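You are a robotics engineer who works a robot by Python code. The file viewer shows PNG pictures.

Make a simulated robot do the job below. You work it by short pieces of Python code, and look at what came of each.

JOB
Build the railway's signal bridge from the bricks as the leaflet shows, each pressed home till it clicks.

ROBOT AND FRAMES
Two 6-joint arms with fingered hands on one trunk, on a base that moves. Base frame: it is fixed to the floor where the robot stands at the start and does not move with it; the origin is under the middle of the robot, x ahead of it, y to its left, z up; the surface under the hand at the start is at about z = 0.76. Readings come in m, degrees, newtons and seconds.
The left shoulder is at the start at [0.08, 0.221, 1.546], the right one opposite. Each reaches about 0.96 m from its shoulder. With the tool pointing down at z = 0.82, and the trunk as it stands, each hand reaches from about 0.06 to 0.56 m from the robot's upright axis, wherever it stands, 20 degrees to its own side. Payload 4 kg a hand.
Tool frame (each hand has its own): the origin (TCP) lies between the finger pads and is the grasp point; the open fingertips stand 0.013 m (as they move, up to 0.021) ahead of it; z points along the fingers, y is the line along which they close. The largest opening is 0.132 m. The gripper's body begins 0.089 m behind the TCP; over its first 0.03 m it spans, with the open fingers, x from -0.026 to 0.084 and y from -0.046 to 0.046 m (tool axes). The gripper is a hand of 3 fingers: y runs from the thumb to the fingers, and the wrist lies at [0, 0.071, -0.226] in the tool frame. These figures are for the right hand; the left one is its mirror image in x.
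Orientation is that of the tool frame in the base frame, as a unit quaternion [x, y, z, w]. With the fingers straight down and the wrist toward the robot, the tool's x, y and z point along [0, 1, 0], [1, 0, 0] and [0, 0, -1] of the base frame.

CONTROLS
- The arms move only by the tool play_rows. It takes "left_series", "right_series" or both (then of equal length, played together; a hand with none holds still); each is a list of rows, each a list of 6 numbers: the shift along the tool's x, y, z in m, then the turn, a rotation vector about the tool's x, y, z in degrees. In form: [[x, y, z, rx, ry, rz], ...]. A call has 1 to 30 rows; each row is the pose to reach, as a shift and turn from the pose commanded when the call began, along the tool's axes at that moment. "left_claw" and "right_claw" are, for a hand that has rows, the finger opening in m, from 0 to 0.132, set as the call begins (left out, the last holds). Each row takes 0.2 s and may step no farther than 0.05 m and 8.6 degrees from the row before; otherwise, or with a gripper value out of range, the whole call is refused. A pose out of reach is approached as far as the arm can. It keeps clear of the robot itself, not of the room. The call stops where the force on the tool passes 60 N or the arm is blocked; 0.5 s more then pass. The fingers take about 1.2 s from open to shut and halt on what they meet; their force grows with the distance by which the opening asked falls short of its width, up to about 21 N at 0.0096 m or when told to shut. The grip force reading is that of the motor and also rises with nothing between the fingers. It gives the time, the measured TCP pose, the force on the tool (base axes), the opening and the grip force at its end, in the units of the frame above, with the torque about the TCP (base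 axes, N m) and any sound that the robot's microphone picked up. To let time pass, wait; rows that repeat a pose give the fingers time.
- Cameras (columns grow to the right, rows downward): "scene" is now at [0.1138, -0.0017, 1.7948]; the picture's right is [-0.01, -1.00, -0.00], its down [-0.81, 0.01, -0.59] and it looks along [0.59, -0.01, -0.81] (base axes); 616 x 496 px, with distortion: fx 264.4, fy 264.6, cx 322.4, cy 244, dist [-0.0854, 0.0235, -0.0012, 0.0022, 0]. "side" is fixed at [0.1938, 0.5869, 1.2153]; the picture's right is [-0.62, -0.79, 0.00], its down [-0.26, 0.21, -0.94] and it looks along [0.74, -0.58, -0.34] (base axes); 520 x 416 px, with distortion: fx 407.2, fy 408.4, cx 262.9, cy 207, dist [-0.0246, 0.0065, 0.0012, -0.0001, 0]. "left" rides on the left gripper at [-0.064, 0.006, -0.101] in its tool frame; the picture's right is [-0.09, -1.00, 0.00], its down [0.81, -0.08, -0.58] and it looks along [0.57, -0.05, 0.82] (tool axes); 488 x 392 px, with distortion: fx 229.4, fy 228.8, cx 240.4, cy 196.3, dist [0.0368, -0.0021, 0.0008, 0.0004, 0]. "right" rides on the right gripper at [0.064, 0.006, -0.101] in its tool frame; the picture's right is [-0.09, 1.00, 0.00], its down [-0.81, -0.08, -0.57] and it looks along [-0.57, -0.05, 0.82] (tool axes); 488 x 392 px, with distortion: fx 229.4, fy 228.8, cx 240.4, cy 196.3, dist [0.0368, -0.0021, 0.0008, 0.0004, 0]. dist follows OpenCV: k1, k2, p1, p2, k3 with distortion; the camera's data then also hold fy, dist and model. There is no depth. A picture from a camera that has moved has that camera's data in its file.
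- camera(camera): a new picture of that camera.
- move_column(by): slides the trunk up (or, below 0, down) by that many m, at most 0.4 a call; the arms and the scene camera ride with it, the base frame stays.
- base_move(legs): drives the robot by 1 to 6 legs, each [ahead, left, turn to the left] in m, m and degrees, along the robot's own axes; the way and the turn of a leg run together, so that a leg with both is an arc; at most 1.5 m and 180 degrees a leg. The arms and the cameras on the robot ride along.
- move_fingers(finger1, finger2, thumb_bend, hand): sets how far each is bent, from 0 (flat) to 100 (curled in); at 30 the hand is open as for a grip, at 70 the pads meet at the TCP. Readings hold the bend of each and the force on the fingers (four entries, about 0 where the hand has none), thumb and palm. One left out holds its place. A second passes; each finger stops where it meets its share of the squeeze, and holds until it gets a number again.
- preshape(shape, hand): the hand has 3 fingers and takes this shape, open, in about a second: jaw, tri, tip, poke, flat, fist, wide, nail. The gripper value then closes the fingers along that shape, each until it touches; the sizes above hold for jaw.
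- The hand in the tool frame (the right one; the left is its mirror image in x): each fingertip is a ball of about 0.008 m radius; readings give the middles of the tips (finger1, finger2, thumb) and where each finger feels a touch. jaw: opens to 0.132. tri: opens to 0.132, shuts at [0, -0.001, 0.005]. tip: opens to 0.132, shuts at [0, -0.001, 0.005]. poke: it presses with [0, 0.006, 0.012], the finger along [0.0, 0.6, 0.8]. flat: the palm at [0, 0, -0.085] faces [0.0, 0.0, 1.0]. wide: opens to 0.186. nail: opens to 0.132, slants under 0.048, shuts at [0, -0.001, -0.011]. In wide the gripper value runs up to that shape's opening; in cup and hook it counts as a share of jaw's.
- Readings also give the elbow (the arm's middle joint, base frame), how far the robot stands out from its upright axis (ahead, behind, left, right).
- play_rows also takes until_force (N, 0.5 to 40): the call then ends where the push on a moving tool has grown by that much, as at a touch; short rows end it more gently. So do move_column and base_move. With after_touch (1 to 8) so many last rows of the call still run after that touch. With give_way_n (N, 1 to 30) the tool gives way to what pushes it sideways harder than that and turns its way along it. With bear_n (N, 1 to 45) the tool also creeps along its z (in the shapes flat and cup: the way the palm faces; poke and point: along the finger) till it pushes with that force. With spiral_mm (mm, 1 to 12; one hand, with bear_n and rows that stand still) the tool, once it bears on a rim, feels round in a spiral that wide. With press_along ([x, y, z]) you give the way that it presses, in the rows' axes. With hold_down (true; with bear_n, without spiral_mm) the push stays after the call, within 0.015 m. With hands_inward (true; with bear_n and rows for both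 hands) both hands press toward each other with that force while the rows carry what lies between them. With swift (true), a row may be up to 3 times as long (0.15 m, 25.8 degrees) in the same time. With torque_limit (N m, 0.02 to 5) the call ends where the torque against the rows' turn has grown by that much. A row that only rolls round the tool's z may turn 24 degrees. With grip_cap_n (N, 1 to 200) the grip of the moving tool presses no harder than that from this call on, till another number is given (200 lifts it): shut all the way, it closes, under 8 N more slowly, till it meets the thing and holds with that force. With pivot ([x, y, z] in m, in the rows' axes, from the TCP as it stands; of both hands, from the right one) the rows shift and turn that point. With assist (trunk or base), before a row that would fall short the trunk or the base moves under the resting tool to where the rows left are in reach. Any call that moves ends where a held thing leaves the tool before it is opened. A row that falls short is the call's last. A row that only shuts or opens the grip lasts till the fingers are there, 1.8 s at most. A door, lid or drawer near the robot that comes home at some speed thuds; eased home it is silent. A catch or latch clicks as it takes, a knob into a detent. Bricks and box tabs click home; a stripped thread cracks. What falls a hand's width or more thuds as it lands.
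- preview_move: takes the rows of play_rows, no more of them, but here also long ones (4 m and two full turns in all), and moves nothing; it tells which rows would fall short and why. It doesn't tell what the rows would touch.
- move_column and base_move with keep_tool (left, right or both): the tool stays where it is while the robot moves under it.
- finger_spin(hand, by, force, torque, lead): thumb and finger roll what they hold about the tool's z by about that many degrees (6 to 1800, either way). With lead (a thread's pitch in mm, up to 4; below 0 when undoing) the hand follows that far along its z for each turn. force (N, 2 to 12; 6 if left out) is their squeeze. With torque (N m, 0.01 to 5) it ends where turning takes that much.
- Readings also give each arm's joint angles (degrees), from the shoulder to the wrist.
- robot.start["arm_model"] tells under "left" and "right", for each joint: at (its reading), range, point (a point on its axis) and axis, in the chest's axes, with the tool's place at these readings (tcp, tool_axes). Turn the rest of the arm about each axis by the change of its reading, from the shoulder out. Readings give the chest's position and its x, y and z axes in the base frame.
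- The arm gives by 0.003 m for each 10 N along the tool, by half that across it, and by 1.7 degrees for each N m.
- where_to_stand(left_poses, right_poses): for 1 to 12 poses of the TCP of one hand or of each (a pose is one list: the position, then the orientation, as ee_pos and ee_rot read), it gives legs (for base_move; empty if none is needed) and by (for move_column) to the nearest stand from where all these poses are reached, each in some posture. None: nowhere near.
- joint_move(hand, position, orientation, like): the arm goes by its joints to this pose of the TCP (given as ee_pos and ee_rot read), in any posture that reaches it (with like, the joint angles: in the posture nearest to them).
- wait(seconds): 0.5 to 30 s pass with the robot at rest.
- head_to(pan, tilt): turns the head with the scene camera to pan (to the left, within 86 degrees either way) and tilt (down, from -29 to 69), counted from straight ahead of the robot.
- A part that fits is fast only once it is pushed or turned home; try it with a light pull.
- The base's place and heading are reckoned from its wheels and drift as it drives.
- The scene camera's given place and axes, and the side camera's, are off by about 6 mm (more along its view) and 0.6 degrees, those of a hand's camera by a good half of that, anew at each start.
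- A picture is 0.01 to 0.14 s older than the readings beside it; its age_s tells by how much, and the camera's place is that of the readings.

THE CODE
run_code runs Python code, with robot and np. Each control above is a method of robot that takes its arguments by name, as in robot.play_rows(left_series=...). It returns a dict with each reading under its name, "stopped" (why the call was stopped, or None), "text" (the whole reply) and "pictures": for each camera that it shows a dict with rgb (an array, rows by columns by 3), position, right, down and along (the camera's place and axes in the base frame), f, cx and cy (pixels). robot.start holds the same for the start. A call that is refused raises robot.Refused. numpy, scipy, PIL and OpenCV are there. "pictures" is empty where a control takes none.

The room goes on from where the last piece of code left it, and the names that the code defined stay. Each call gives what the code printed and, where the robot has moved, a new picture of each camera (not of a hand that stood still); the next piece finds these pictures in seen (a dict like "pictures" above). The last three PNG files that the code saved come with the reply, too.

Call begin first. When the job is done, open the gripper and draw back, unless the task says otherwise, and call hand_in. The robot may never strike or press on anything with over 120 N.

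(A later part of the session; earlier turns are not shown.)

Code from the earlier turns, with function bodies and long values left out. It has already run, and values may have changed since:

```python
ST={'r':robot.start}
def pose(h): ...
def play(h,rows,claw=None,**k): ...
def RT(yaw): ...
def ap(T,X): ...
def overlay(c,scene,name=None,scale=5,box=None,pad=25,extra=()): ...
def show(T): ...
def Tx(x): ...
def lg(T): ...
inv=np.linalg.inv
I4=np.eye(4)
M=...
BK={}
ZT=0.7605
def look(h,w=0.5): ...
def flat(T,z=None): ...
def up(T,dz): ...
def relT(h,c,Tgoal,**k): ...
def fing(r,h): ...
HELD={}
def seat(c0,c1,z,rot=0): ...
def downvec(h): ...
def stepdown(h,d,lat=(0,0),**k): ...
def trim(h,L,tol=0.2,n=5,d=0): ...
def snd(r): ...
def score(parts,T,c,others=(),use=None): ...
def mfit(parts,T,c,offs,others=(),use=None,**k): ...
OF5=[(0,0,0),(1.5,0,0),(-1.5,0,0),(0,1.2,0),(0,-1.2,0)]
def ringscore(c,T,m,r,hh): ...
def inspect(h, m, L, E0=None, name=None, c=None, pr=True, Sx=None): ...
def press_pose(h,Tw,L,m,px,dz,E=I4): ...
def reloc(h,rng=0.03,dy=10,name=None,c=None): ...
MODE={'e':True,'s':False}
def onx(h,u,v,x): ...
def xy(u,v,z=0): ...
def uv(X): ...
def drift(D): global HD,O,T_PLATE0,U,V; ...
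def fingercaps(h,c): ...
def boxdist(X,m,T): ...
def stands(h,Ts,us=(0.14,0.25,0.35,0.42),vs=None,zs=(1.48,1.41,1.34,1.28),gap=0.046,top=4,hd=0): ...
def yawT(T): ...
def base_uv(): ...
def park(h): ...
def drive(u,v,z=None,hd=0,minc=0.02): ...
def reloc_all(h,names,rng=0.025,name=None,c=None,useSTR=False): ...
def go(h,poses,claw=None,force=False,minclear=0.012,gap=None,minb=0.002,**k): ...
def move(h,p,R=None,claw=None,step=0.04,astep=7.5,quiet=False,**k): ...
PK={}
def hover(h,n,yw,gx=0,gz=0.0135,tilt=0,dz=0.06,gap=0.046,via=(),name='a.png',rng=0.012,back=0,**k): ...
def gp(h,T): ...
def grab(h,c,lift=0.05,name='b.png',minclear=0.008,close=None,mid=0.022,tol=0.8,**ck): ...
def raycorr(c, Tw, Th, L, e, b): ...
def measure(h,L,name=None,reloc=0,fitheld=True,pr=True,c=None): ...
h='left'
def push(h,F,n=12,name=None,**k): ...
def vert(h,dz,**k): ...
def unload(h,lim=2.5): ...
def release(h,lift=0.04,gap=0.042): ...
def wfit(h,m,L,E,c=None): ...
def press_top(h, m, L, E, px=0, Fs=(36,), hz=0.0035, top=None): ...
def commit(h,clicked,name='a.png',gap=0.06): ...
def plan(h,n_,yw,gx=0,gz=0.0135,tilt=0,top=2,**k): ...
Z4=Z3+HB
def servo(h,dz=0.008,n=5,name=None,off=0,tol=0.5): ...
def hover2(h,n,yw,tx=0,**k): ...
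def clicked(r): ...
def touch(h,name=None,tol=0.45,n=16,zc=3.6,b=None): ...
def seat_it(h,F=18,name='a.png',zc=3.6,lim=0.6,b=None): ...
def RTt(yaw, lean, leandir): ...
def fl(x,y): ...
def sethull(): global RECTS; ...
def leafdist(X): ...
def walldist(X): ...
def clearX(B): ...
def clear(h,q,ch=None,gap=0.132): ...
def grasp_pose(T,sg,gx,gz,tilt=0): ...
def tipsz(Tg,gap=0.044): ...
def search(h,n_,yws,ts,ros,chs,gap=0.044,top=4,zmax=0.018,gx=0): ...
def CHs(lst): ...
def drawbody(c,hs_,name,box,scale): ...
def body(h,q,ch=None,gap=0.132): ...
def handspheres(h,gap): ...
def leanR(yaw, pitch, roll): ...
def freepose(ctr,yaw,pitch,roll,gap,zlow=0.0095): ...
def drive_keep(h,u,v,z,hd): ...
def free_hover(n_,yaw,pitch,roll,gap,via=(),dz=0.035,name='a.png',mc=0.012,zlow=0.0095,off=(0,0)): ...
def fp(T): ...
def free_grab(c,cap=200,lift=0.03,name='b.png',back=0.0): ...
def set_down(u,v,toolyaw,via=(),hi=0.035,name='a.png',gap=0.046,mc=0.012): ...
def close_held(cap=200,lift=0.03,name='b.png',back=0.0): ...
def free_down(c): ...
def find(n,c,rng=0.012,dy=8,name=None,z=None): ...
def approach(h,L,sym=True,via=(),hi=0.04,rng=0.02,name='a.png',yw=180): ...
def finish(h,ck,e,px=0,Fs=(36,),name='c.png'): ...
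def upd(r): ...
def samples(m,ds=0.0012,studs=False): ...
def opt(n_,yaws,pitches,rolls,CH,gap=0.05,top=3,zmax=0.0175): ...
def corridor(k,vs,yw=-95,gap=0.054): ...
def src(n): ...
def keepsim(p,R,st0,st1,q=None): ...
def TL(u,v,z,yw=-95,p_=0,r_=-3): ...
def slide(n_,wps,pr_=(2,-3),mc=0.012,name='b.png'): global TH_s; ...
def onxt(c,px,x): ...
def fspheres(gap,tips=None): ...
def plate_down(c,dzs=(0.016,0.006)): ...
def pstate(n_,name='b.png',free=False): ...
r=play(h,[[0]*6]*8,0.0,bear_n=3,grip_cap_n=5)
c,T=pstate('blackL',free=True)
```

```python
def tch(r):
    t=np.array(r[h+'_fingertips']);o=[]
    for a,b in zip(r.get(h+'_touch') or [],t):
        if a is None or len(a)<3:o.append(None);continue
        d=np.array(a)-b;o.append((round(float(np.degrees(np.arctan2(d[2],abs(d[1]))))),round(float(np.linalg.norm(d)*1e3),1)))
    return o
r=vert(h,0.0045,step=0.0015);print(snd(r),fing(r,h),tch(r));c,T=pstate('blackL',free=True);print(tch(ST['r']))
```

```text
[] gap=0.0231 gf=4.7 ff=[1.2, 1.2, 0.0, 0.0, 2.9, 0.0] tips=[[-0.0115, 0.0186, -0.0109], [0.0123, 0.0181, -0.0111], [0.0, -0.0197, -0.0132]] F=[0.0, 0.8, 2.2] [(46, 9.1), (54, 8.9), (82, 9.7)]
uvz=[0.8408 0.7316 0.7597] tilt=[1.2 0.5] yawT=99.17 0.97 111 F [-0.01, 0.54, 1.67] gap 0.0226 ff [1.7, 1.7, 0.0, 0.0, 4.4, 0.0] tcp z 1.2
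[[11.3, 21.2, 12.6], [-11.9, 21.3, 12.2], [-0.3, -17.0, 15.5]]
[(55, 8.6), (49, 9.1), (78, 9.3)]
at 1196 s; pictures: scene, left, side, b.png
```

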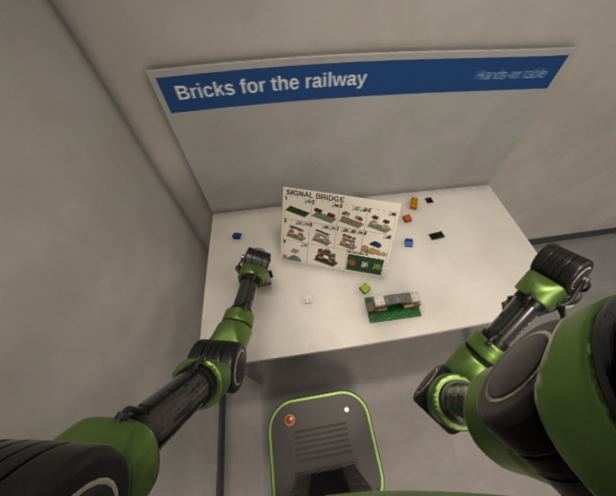

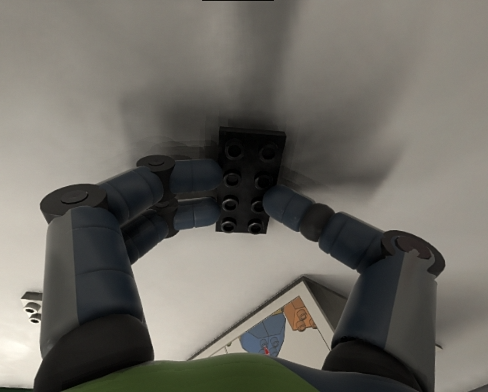

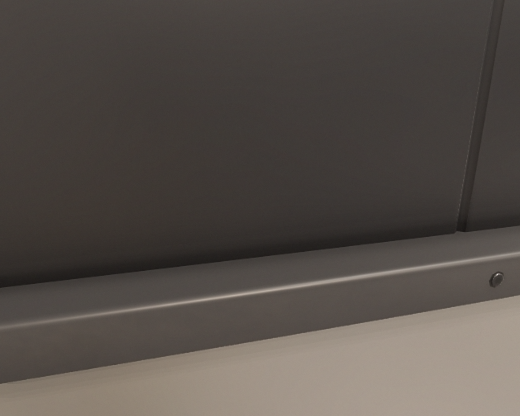

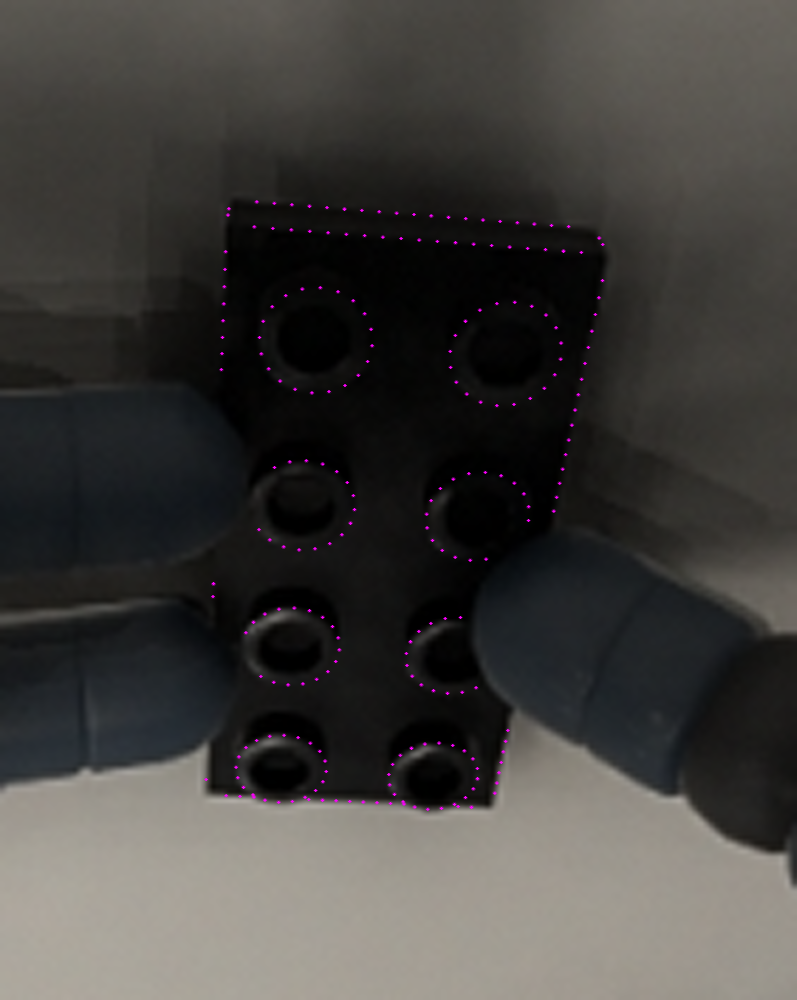

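```python
r=play(h,[[0]*6]*5,0.044,grip_cap_n=200);c,T=pstate('blackL');BK['blackL']['T']=flat(T)
def set_tipz(c,T,zf):
    # centre over the plate with the finger centres zf mm over its underside
    p=PK[h];Tg=grasp_pose(T,p['sg'],p['gx'],zf*1e-3-0.0107-0.0047,p['tilt']);r=relT(h,c,Tg,step=0.002);return r
set_tipz(c,T,11.5);c,T=pstate('blackL')
```

```text
uvz=[0.8408 0.7316 0.7594] tilt=[0.   0.01] yawT=99.27 1.0 169 F [0.09, -0.13, 0.06] gap 0.044 ff [0.0, 0.1, 0.1, 0.1, 0.1, 0.0] tcp z 0.8
[[12.5, 33.2, 12.0], [-11.9, 33.0, 11.9], [0.0, -29.1, 13.9]]
uvz=[0.8416 0.7309 0.7589] tilt=[0.   0.01] yawT=99.19 1.0 169 F [0.26, 0.19, 0.0] gap 0.044 ff [0.0, 0.0, 0.1, 0.1, 0.0, 0.1] tcp z -0.6
[[12.5, 31.2, 11.2], [-11.9, 31.0, 11.0], [0.1, -31.0, 13.0]]
at 1200 s; pictures: scene, left, side, b.png
```

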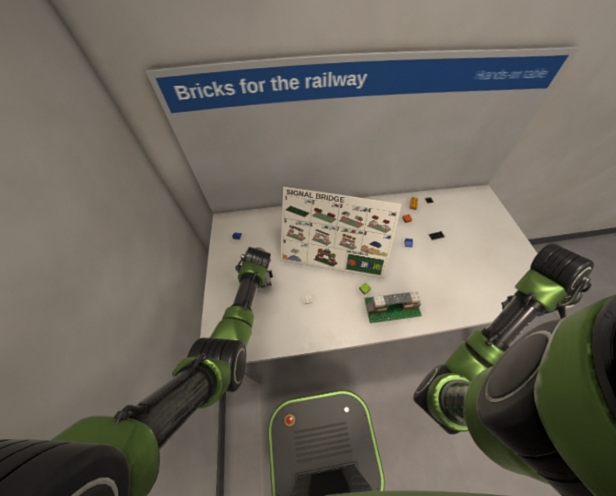

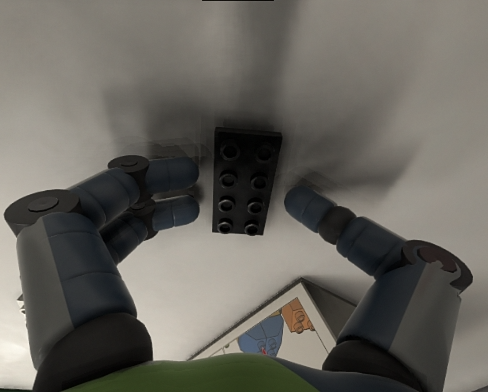

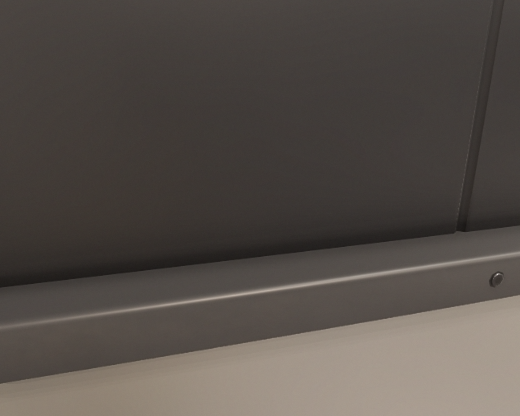

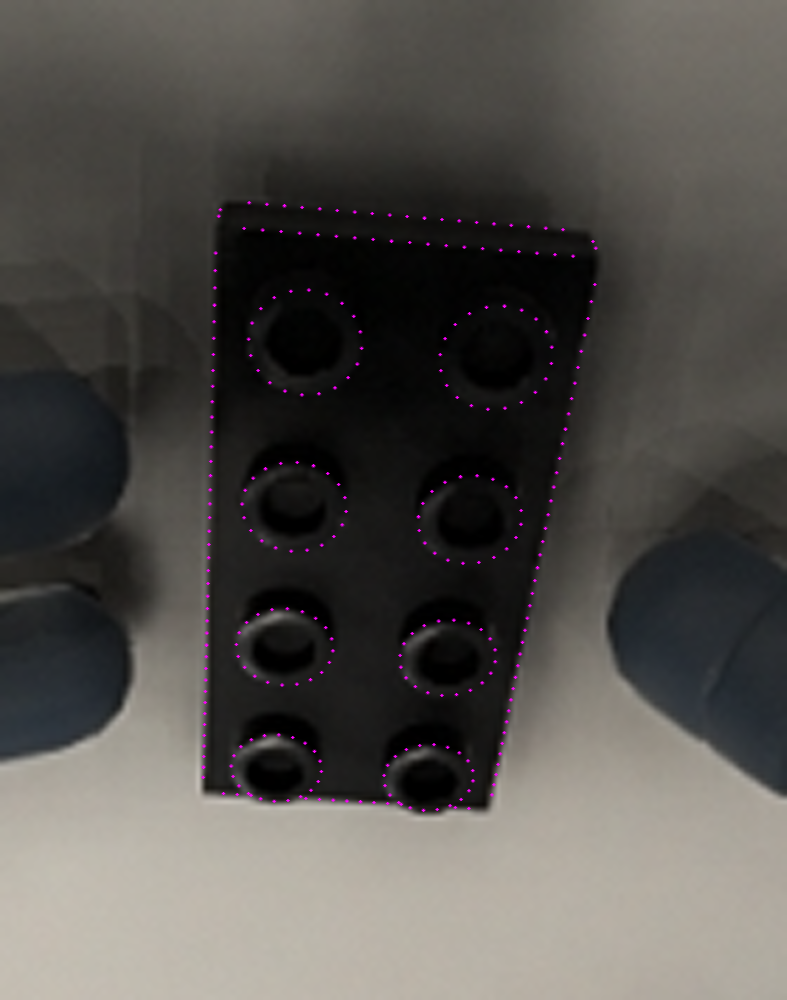

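```python
r=play(h,[[0]*6]*8,0.0,grip_cap_n=12);print(snd(r),fing(r,h),tch(r));c,T=pstate('blackL',free=True);print(tch(ST['r']))
for i in range(3):
    r=vert(h,0.0012,step=0.0006);r=upd(robot.wait(seconds=0.5));print(r[h+'_mean force'],r[h+'_finger_gap'],r[h+'_finger forces'],tch(r),snd(r))
c,T=pstate('blackL',free=True)
```

```text
[] gap=0.0229 gf=11.6 ff=[5.4, 5.4, 0.0, 0.1, 11.3, 0.0] tips=[[-0.012, 0.0194, -0.0107], [0.0122, 0.0193, -0.0108], [0.0, -0.0194, -0.0132]] F=[-0.3, 0.1, 1.9] [(53, 9.4), (51, 8.5), (77, 9.1)]
uvz=[0.843  0.7314 0.7593] tilt=[1.01 0.44] yawT=99.01 0.97 113 F [-0.72, -0.22, 2.93] gap 0.0229 ff [5.3, 5.5, 0.0, 0.0, 11.4, 0.0] tcp z 0.7
[[11.8, 21.2, 12.3], [-12.4, 21.1, 12.2], [-0.1, -17.5, 15.5]]
[(49, 9.0), (50, 8.7), (70, 9.7)]
[-0.21, -0.22, 0.84] 0.0223 [5.0, 5.0, 0.1, 0.0, 10.8, 0.1] [(50, 8.5), (45, 8.4), (81, 11.2)] []
[-0.31, -0.23, 0.31] 0.022 [4.9, 4.9, 0.1, 0.0, 10.5, 0.1] [(48, 8.0), (54, 8.5), (84, 9.3)] []
[0.11, -0.22, 0.32] 0.022 [4.9, 4.9, 0.0, 0.0, 10.5, 0.1] [(53, 9.6), (50, 9.1), (82, 10.5)] []
uvz=[0.8435 0.7319 0.7612] tilt=[1.89 0.42] yawT=99.06 0.9 113 F [0.09, 0.12, 0.12] gap 0.022 ff [4.9, 4.9, 0.0, 0.0, 10.5, 0.0] tcp z 2.8
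[[11.8, 21.9, 12.2], [-12.4, 21.7, 12.1], [-0.2, -16.8, 15.9]]
at 1207 s; pictures: scene, left, side, b.png
```

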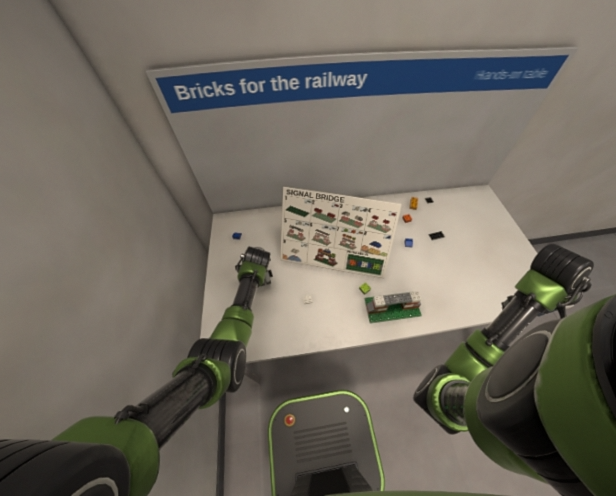

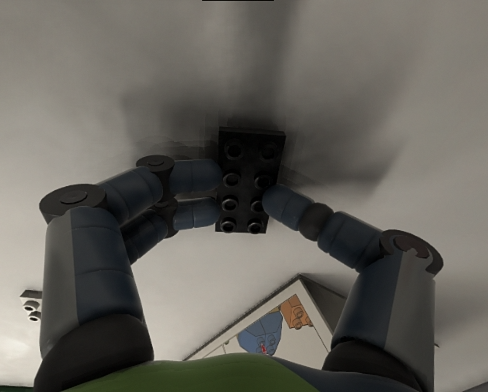

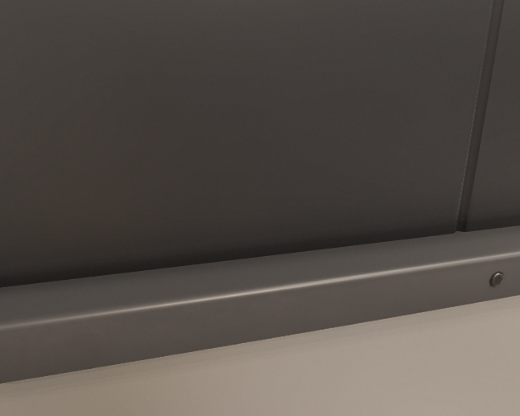

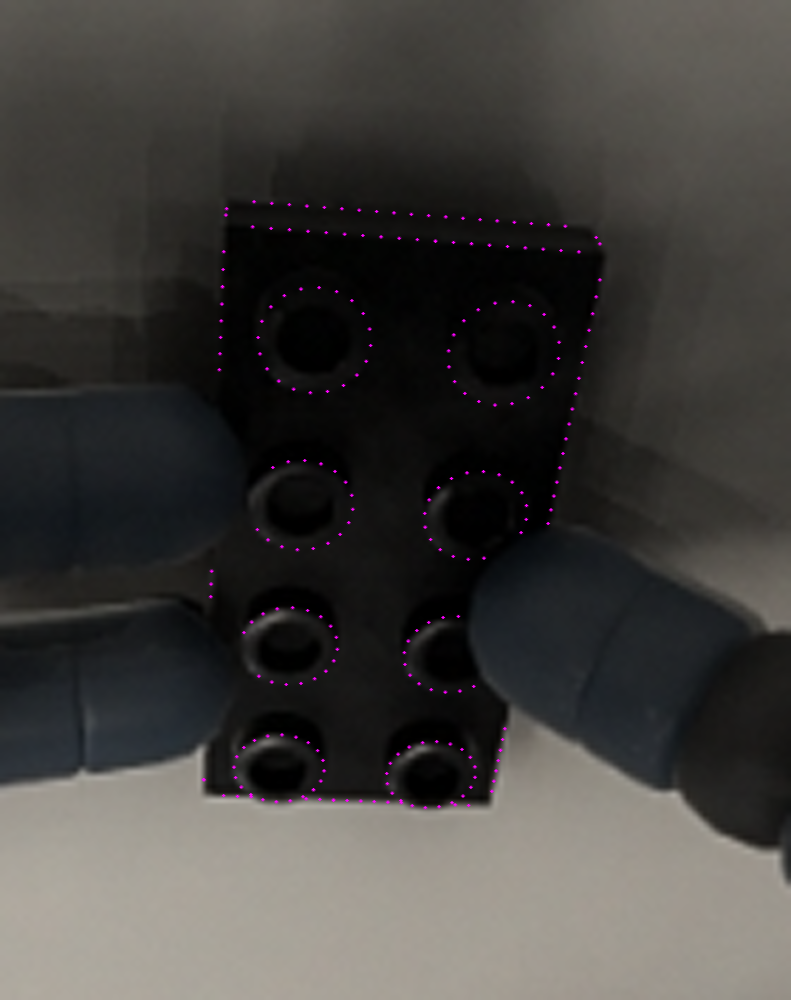

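```python
TH=inv(c['tool'])@T
def hstate(m,TH,name='b.png',white=False):
    c=look(h);MODE['s']=white
    try:T,inf=mfit([(m,I4)],c['tool']@TH,c,OF5,dof=range(6),radii=(3,2,1.5,1.2),prior=[3,3,2,3,3,5])
    finally:MODE['s']=False
    r=ST['r'];tips=ap(inv(T)@c['tool'],np.array(r[h+'_fingertips']))*1e3
    print(r['time_s'],lg(inv(T)@c['tool']@Tx([0,0,0,0,0,0])).round(1)[:3],show(T),inf['inl'],'gap',r[h+'_finger_gap'],'ff',r[h+'_finger forces'][::4],tips[:,1:].round(1).tolist())
    if name:overlay(c,[(m,T)],name,7,pad=35)
    return c,inv(c['tool'])@T
m=M['p24'];vert(h,0.008,step=0.004)
for i in range(3):
    c,TH=hstate(m,TH);r=upd(robot.wait(seconds=8))
r=play(h,[[0.01,0,0,0,0,3],[-0.01,0,0,0,0,-3],[0,0.01,0,0,0,0],[0,-0.01,0,0,0,0],[0,0,0,0,0,0]]);print(snd(r))
c,TH=hstate(m,TH)
```

```text
Traceback (most recent call last):
  File "code145", line 12, in <module>
    c,TH=hstate(m,TH);r=upd(robot.wait(seconds=8))
         ~~~~~~^^^^^^
  File "code145", line 7, in hstate
    print(r['time_s'],lg(inv(T)@c['tool']@Tx([0,0,0,0,0,0])).round(1)[:3],show(T),inf['inl'],'gap',r[h+'_finger_gap'],'ff',r[h+'_finger forces'][::4],tips[:,1:].round(1).tolist())
                                          ~~^^^^^^^^^^^^^^^
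  File "code23", line 2, in Tx
    def Tx(x):return T4(x[:3]*1e-3,Rot.from_rotvec(np.radians(x[3:6])).as_matrix())
                        ~~~~~^~~~~
TypeError: can't multiply sequence by non-int of type 'float'
at 1208 s; pictures: scene, left, side
```

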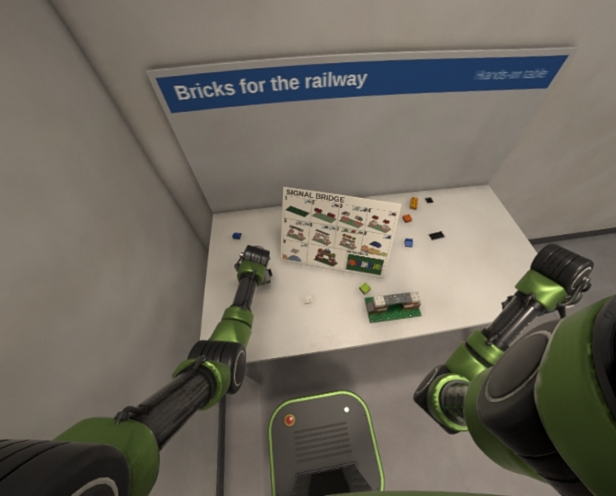

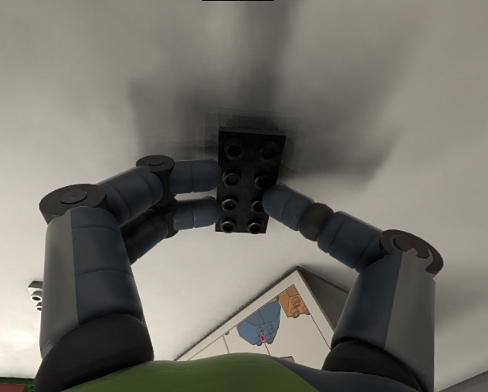

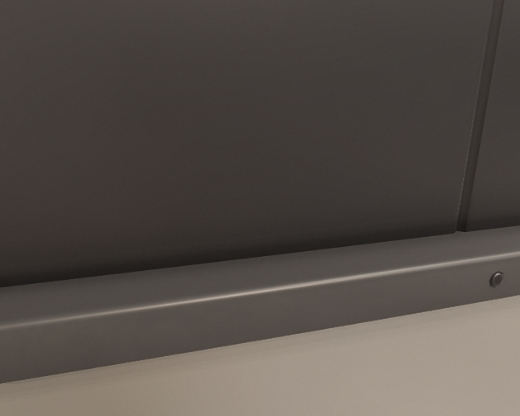

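```python
def hstate(m,TH,name='b.png',white=False):
    c=look(h);MODE['s']=white
    try:T,inf=mfit([(m,I4)],c['tool']@TH,c,OF5,dof=range(6),radii=(3,2,1.5,1.2),prior=[3,3,2,3,3,5])
    finally:MODE['s']=False
    r=ST['r'];tips=ap(inv(T)@c['tool'],np.array(r[h+'_fingertips']))*1e3
    print(r['time_s'],(inv(T)@c['tool'])[:3,3].round(4),show(T),inf['inl'],'gap',r[h+'_finger_gap'],'ff',r[h+'_finger forces'][::4],tips[:,1:].round(1).tolist())
    if name:overlay(c,[(m,T)],name,7,pad=35)
    return c,inv(c['tool'])@T
for i in range(3):
    c,TH=hstate(m,TH);r=upd(robot.wait(seconds=8))
r=play(h,[[0.01,0,0,0,0,3],[-0.01,0,0,0,0,-3],[0,0.01,0,0,0,0],[0,-0.01,0,0,0,0],[0,0,0,0,0,0]]);print(snd(r))
c,TH=hstate(m,TH)
```

```text
1208.4 [-0.      0.0021  0.0021] uvz=[0.8439 0.7326 0.769 ] tilt=[2.41 0.44] yawT=98.97 0.97 gap 0.022 ff [5.0, 10.4] [[22.0, 12.1], [21.8, 12.0], [-16.7, 16.1]]
1216.9 [0.0001 0.0016 0.0025] uvz=[0.8435 0.7325 0.7687] tilt=[0.17 0.48] yawT=98.85 0.97 gap 0.022 ff [5.0, 11.2] [[20.9, 12.9], [20.4, 12.7], [-17.7, 15.8]]
1225.4 [0.0002 0.0019 0.0031] uvz=[0.8437 0.7324 0.7681] tilt=[1.32 0.54] yawT=98.95 0.97 gap 0.0207 ff [4.9, 10.6] [[21.3, 13.1], [20.9, 12.8], [-17.0, 15.7]]
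[]
1235.6 [0.0001 0.0019 0.0029] uvz=[0.8428 0.7324 0.769 ] tilt=[1.71 0.69] yawT=99.01 0.97 gap 0.0207 ff [5.0, 10.7] [[21.4, 12.9], [20.9, 12.6], [-17.0, 15.6]]
at 1236 s; pictures: scene, side, b.png
```

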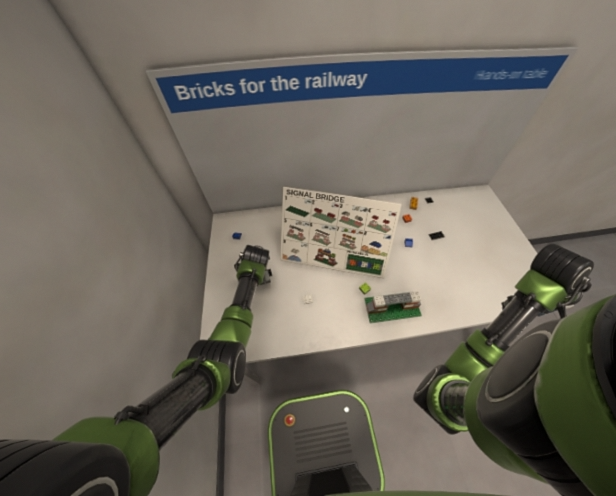

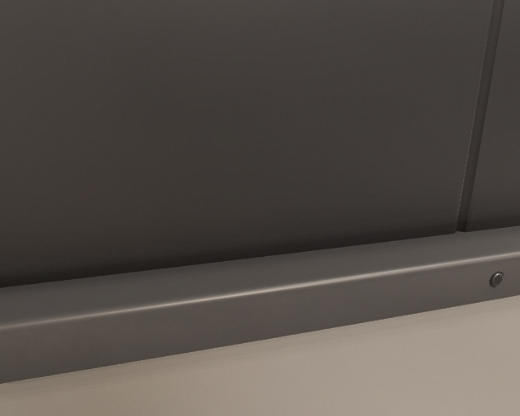

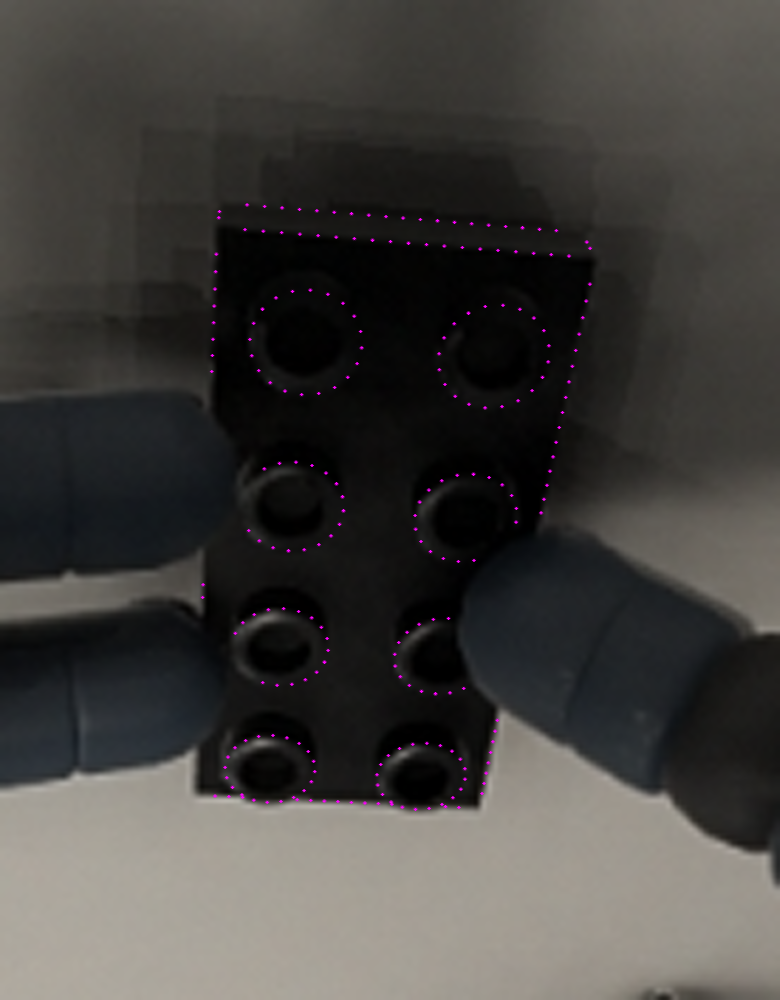

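```python
for i in range(3):
    r=upd(robot.wait(seconds=10));c,TH=hstate(m,TH);print(fing(ST['r'],h),tch(ST['r']))
```

```text
1246.1 [0.0001 0.0019 0.0029] uvz=[0.843  0.7324 0.7688] tilt=[1.84 0.71] yawT=99.05 0.97 gap 0.0207 ff [5.0, 10.6] [[21.4, 12.9], [20.9, 12.6], [-17.0, 15.6]]
gap=0.0207 gf=11.9 ff=[5.0, 5.1, 0.0, 0.1, 10.6, 0.0] tips=[[-0.0123, 0.0192, -0.0103], [0.0123, 0.0188, -0.0103], [0.0002, -0.0192, -0.0122]] F=[0.0, -0.1, 0.4] [(58, 9.1), (59, 10.0), (77, 10.1)]
1256.6 [0.0001 0.0015 0.0028] uvz=[0.8427 0.7323 0.769 ] tilt=[0.81 0.89] yawT=99.08 0.96 gap 0.0211 ff [6.5, 10.7] [[20.8, 13.2], [20.3, 12.8], [-17.7, 16.1]]
gap=0.0211 gf=12.1 ff=[6.5, 7.2, 0.0, 0.0, 10.7, 0.1] tips=[[-0.0123, 0.0192, -0.0103], [0.0123, 0.0188, -0.0103], [-0.0001, -0.0193, -0.0131]] F=[-0.9, 0.0, -0.8] [(55, 8.5), (51, 9.2), (80, 9.8)]
1267.2 [0.0002 0.002  0.0026] uvz=[0.8432 0.7323 0.7691] tilt=[1.88 0.99] yawT=99.07 0.98 gap 0.0217 ff [7.0, 11.0] [[21.6, 13.3], [20.6, 12.6], [-16.9, 16.2]]
gap=0.0217 gf=12.1 ff=[7.0, 7.1, 0.0, 0.0, 11.0, 0.0] tips=[[-0.0121, 0.0193, -0.011], [0.0128, 0.0184, -0.0106], [-0.0001, -0.0193, -0.0131]] F=[0.3, -0.4, -0.2] [(50, 9.2), (62, 8.5), (81, 9.9)]
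at 1267 s; pictures: scene, side, b.png
```

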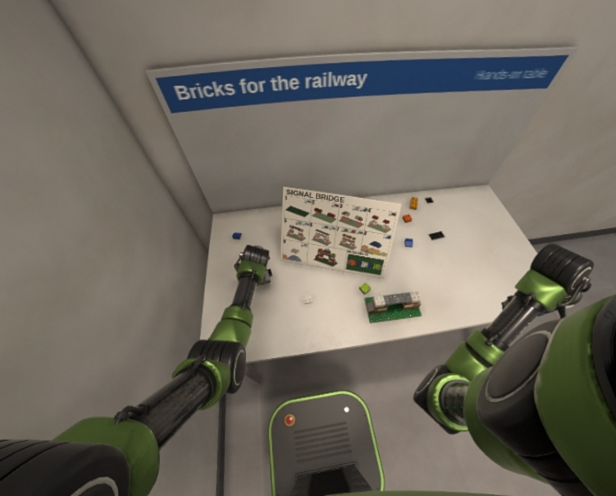

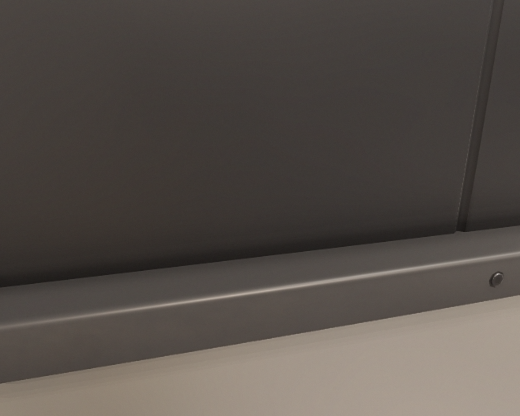

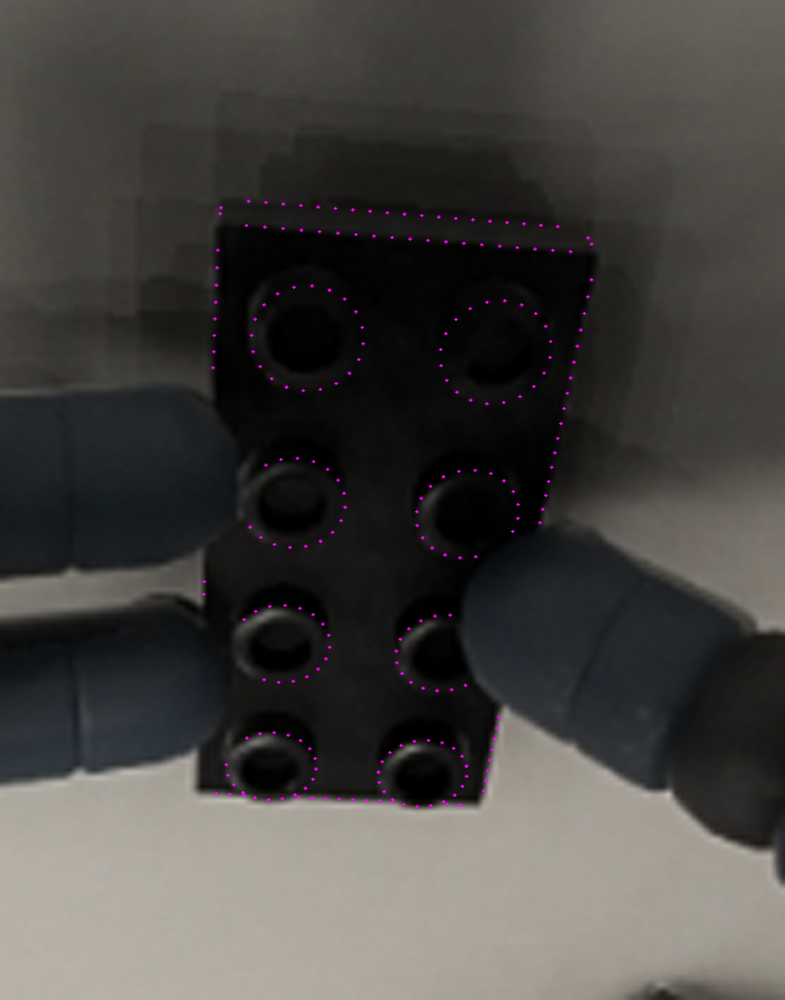

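```python
HELD[h]=dict(n='blackL',m=M['p24'],TH=TH,k='p24');BK.pop('blackL')
p,R=pose(h)
go(h,[(xy(0.83,0.725,0.80),R),(xy(0.66,0.64,0.80),RT(-160))],step=0.015,astep=4)
drive_keep(h,0.15,0.42,1.42,0)
c,TH=hstate(m,TH);HELD[h]['TH']=TH
go(h,[(xy(0.635,0.50,0.80),RT(-175))],step=0.015,astep=4)
go(h,[(xy(0.635,0.47,0.885),RT(-180))],step=0.015,astep=4)
L=approach(h,seat(1,4,Z4),name='a.png',hi=0.035)
```

```text
keep check 21 leaf=0.179 back=0.479 wall=0.190 table=0.023 bricks=0.055
[]
stand [0.1529 0.4205] -0.2 1.4238 tool [0.6618 0.6404 0.7976] [-3.3, -3.1, 0.0, 95.7, -17.9, -56.0, -151.6]
1277.3 [0.     0.0027 0.002 ] uvz=[0.664  0.6424 0.7951] tilt=[2.11 0.41] yawT=109.39 1.0 gap 0.0218 ff [2.2, 7.6] [[21.6, 12.3], [21.4, 11.8], [-16.1, 15.9]]
err [-0.1  -6.63 33.52  0.12  0.18  0.71] inl 0.78 798 0.95 zpl 0.7604 F [0.13, -0.22, 0.23]
map shift [ 0.5 -5.8 -0.   0.   0.  -0.8]
at 1284 s; pictures: scene, right, left, side, b.png, a.png
```

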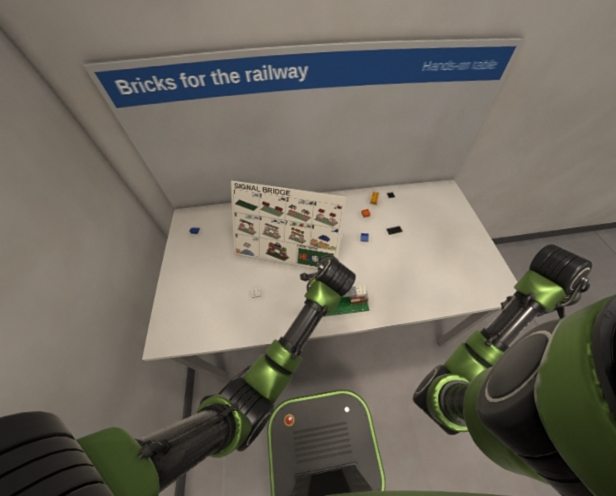

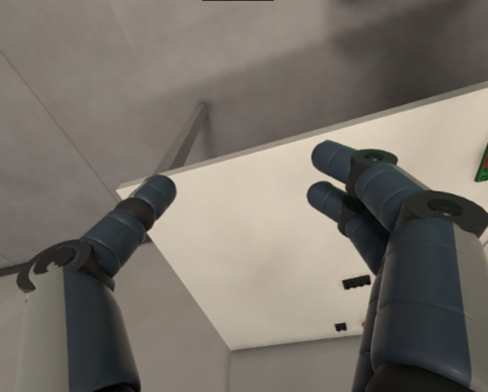

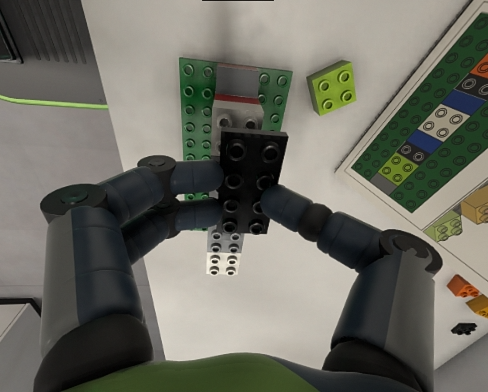

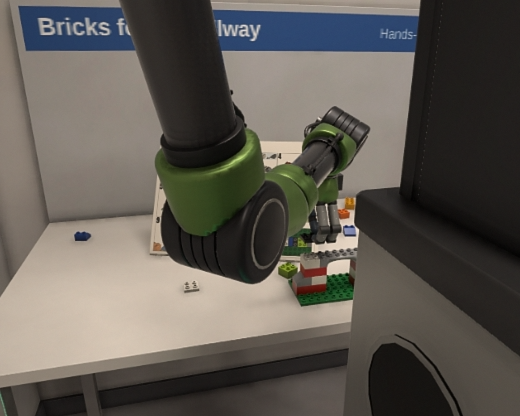

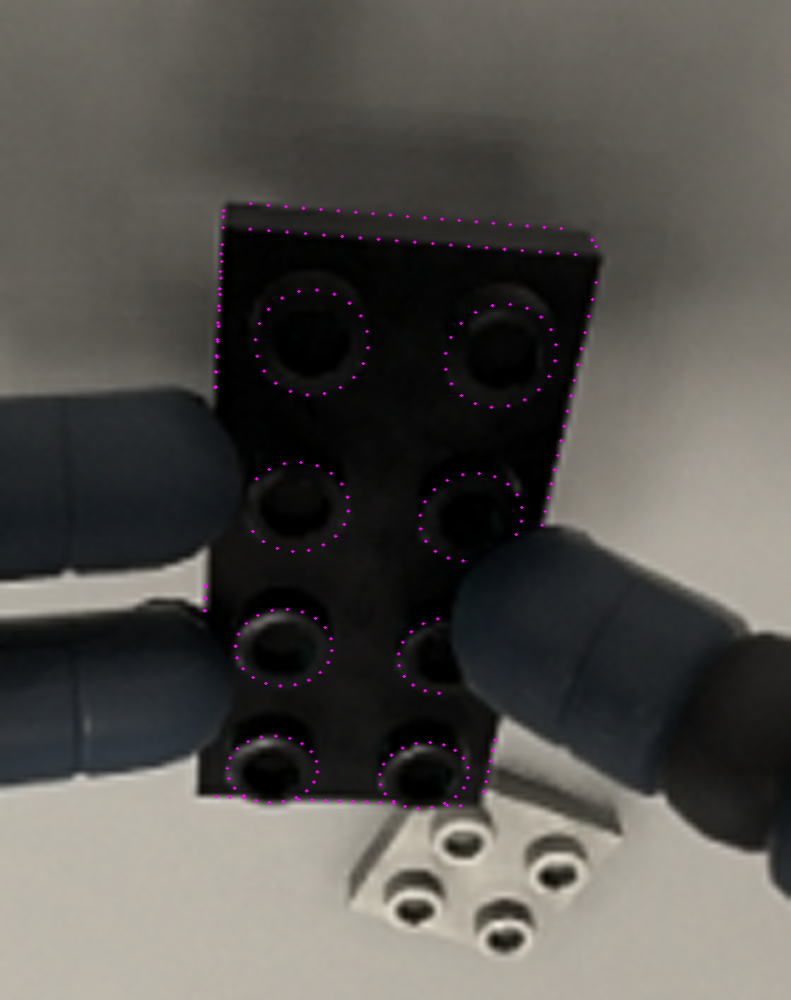

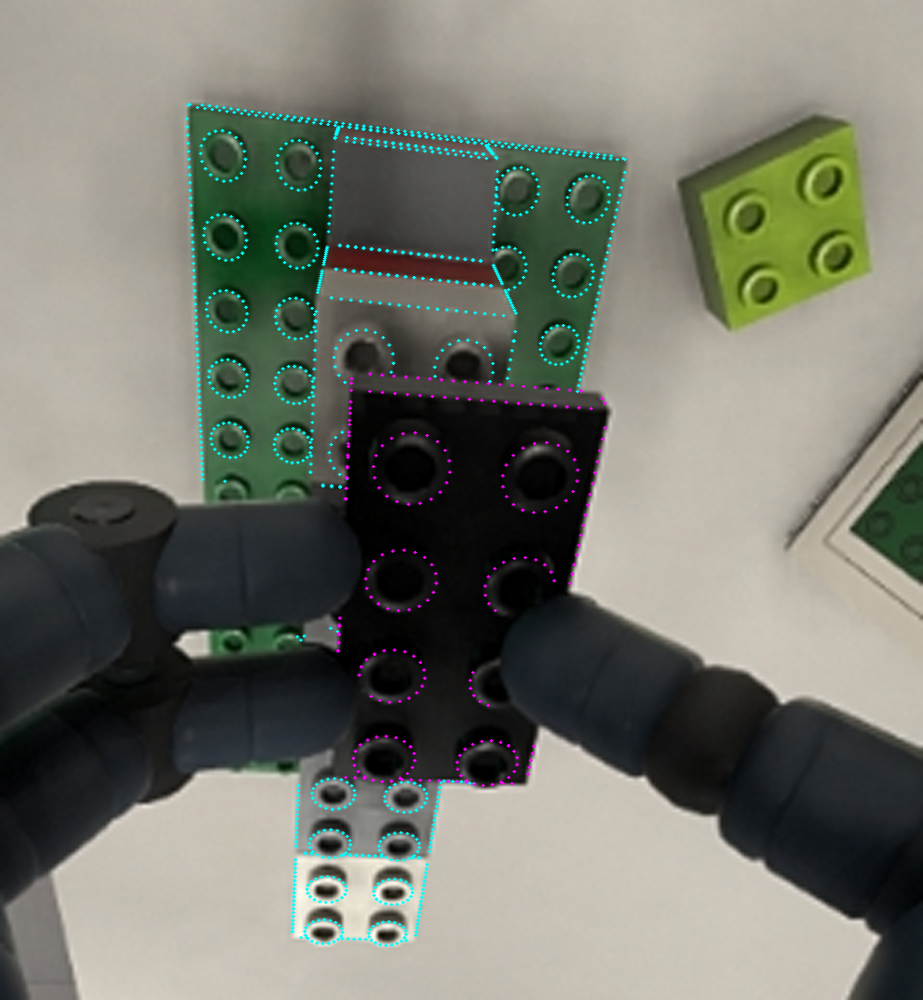

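```python
servo(h,0.007,tol=0.6)
c,Tw,Th,e=measure(h,L,'a.png',fitheld=2);print(fing(ST['r'],h))
e,Fz=touch(h,b=-0.6,name='b.png')
c,Tw,Th,e=measure(h,L,'b.png',fitheld=2);print(raycorr(c,Tw,Th,L,e,np.clip(e[2]-3.3,-1.5,1.5)),fing(ST['r'],h))
```

```text
err [ 0.25 -6.49 33.47  0.11  0.2   0.71] inl 0.78 802 0.92 zpl 0.7605 F [-0.36, 0.18, 0.07]
err [-0.26 -0.09 15.17  0.12  0.16  0.22] inl 0.81 1007 0.88 zpl 0.7602 F [-0.22, -0.28, -0.41]
err [ 0.22  0.83  6.82 -0.01 -0.43 -0.24] inl 0.87 1428 0.86 zpl 0.7599 F [0.23, 0.24, 0.01]
err [ 0.65 -0.14  6.83  0.09  0.    0.56] inl 0.85 1357 0.78 zpl 0.7599 F [0.28, -0.11, -0.07]
err [-0.07 -0.03  7.14  0.2  -0.04  0.17] inl 0.84 996 0.7 zpl 0.7612 F [0.11, -0.05, 0.06]
err [-0.88 -0.43  5.04  1.73  0.48 -0.53] inl 0.84 998 0.79 zpl 0.7612 F [0.3, -0.16, -0.13]
gap=0.0187 gf=12.0 ff=[5.7, 15.6, 0.1, 0.1, 10.3, 0.1] tips=[[-0.0112, 0.0169, -0.0114], [0.0115, 0.0169, -0.0114], [0.0003, -0.0179, -0.0124]] F=[0.5, -0.1, 0.0]
(-0.88 -0.44 5.0|0.2) (0.04 -0.29 3.4|0.2) (-0.66 -0.59 2.9|1.1) (-0.68 -0.67 2.7|-0.3) (-0.81 -0.56 2.3|1.2) (-0.87 -0.66 2.3|-0.1) (-0.93 -0.66 2.1|1.0) (-0.94 -0.68 2.0|1.6) (-0.90 -0.66 2.3|0.2) (-0.93 -0.71 2.3|-0.5) (-0.86 -0.77 2.6|0.3) (-0.13 -0.98 3.1|0.5) (-0.26 -0.97 2.7|1.4) (-1.24 -0.46 2.9|0.7) (-0.85 -0.63 2.4|0.4) (-0.83 -0.62 2.4|0.8)
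touch [-0.83 -0.62  2.43  2.24  0.82 -0.29] F 0.8
err [-0.8  -0.49  2.77  2.94  1.06 -0.13] inl 0.81 1056 0.76 zpl 0.7599 F [-0.39, -0.52, 0.49]
[-0.4808 -0.414 ] gap=0.0189 gf=12.0 ff=[6.1, 12.2, 0.0, 0.1, 12.5, 0.1] tips=[[-0.0112, 0.0169, -0.0114], [0.0121, 0.0172, -0.01], [0.001, -0.0178, -0.0135]] F=[0.3, 0.1, 0.6]
at 1314 s; pictures: scene, left, side, a.png, b.png
```

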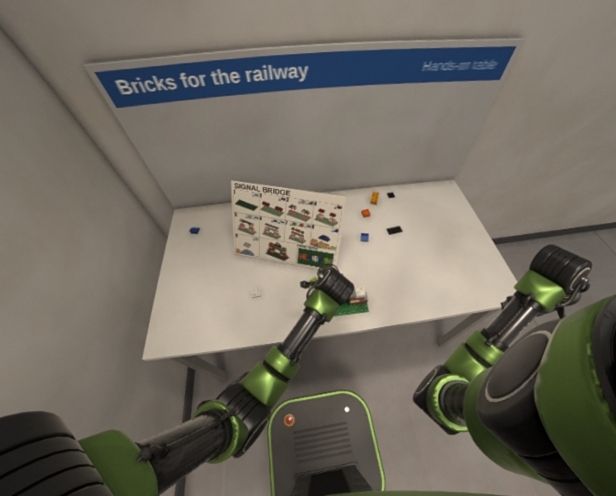

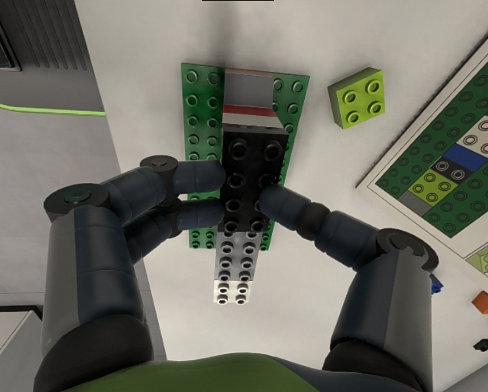

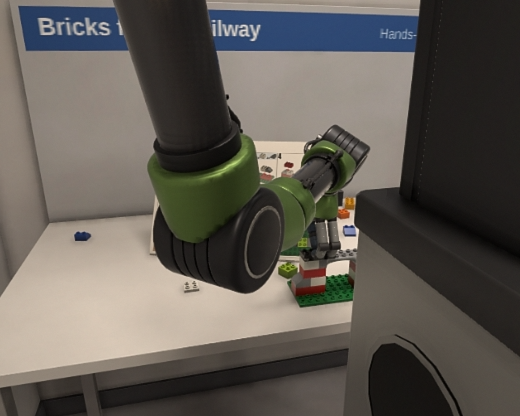

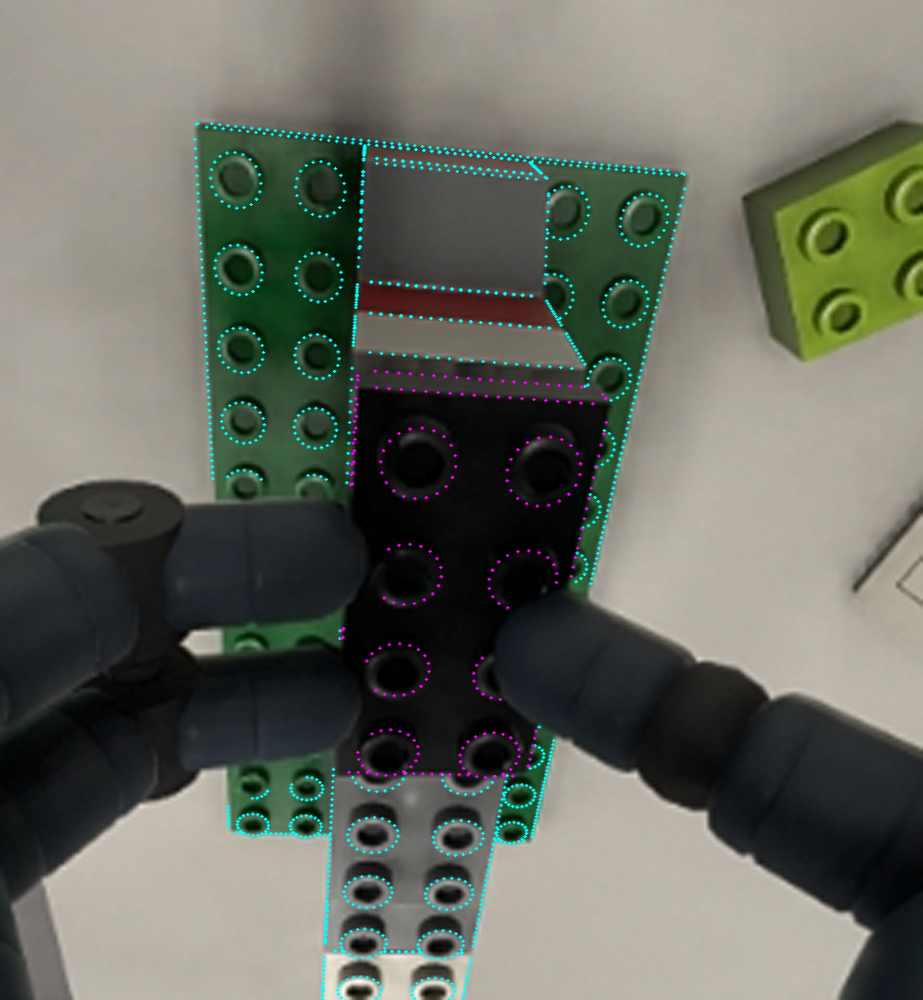

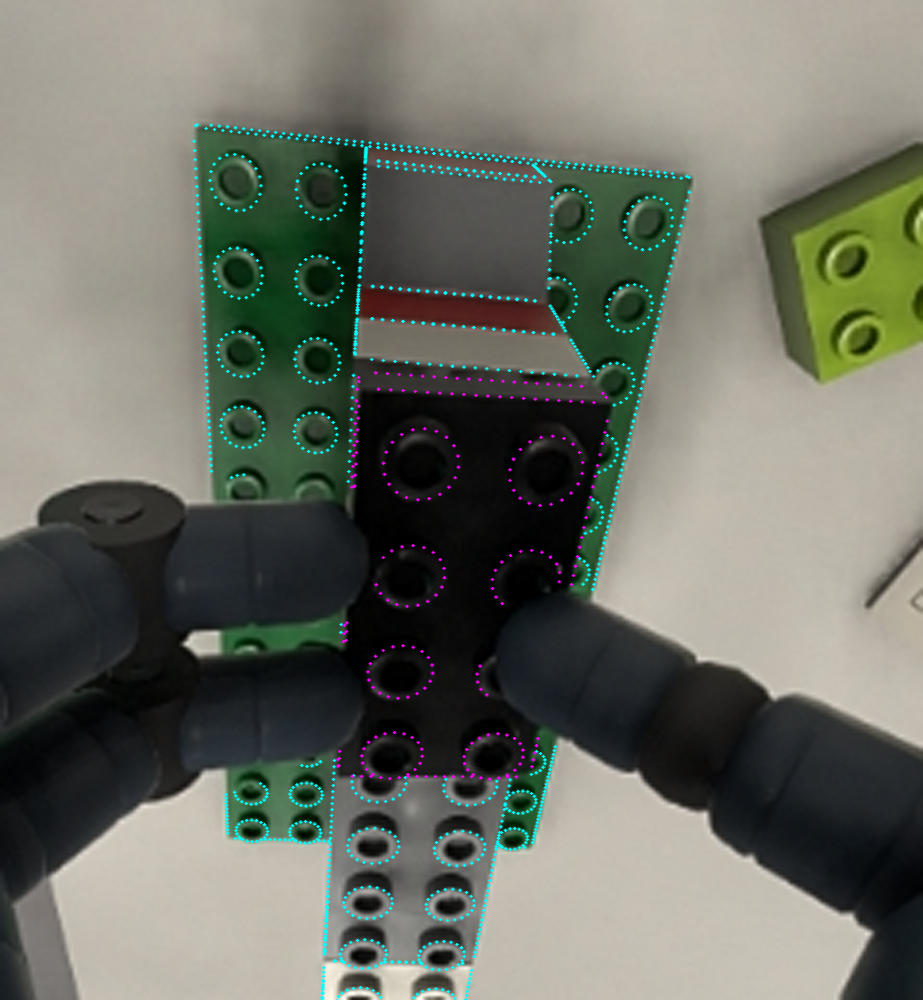

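```python
r,e=push(h,8,n=10,name='a.png');print(fing(ST['r'],h),tch(ST['r']))
```

```text
push 8 [] [0.0, 0.17, 7.14] 0.0192
err [-0.68 -0.23  2.08  2.84  0.6  -0.29] inl 0.91 1618 0.87 zpl 0.7607 F [0.17, 0.59, 7.94]
gap=0.0192 gf=11.8 ff=[6.8, 12.0, 0.0, 0.0, 15.9, 0.0] tips=[[-0.0112, 0.0169, -0.0114], [0.0121, 0.0172, -0.01], [-0.0003, -0.0173, -0.0128]] F=[0.3, -0.1, 8.0] [(59, 9.2), (47, 7.5), (79, 10.1)]
at 1317 s; pictures: scene, side, a.png
```

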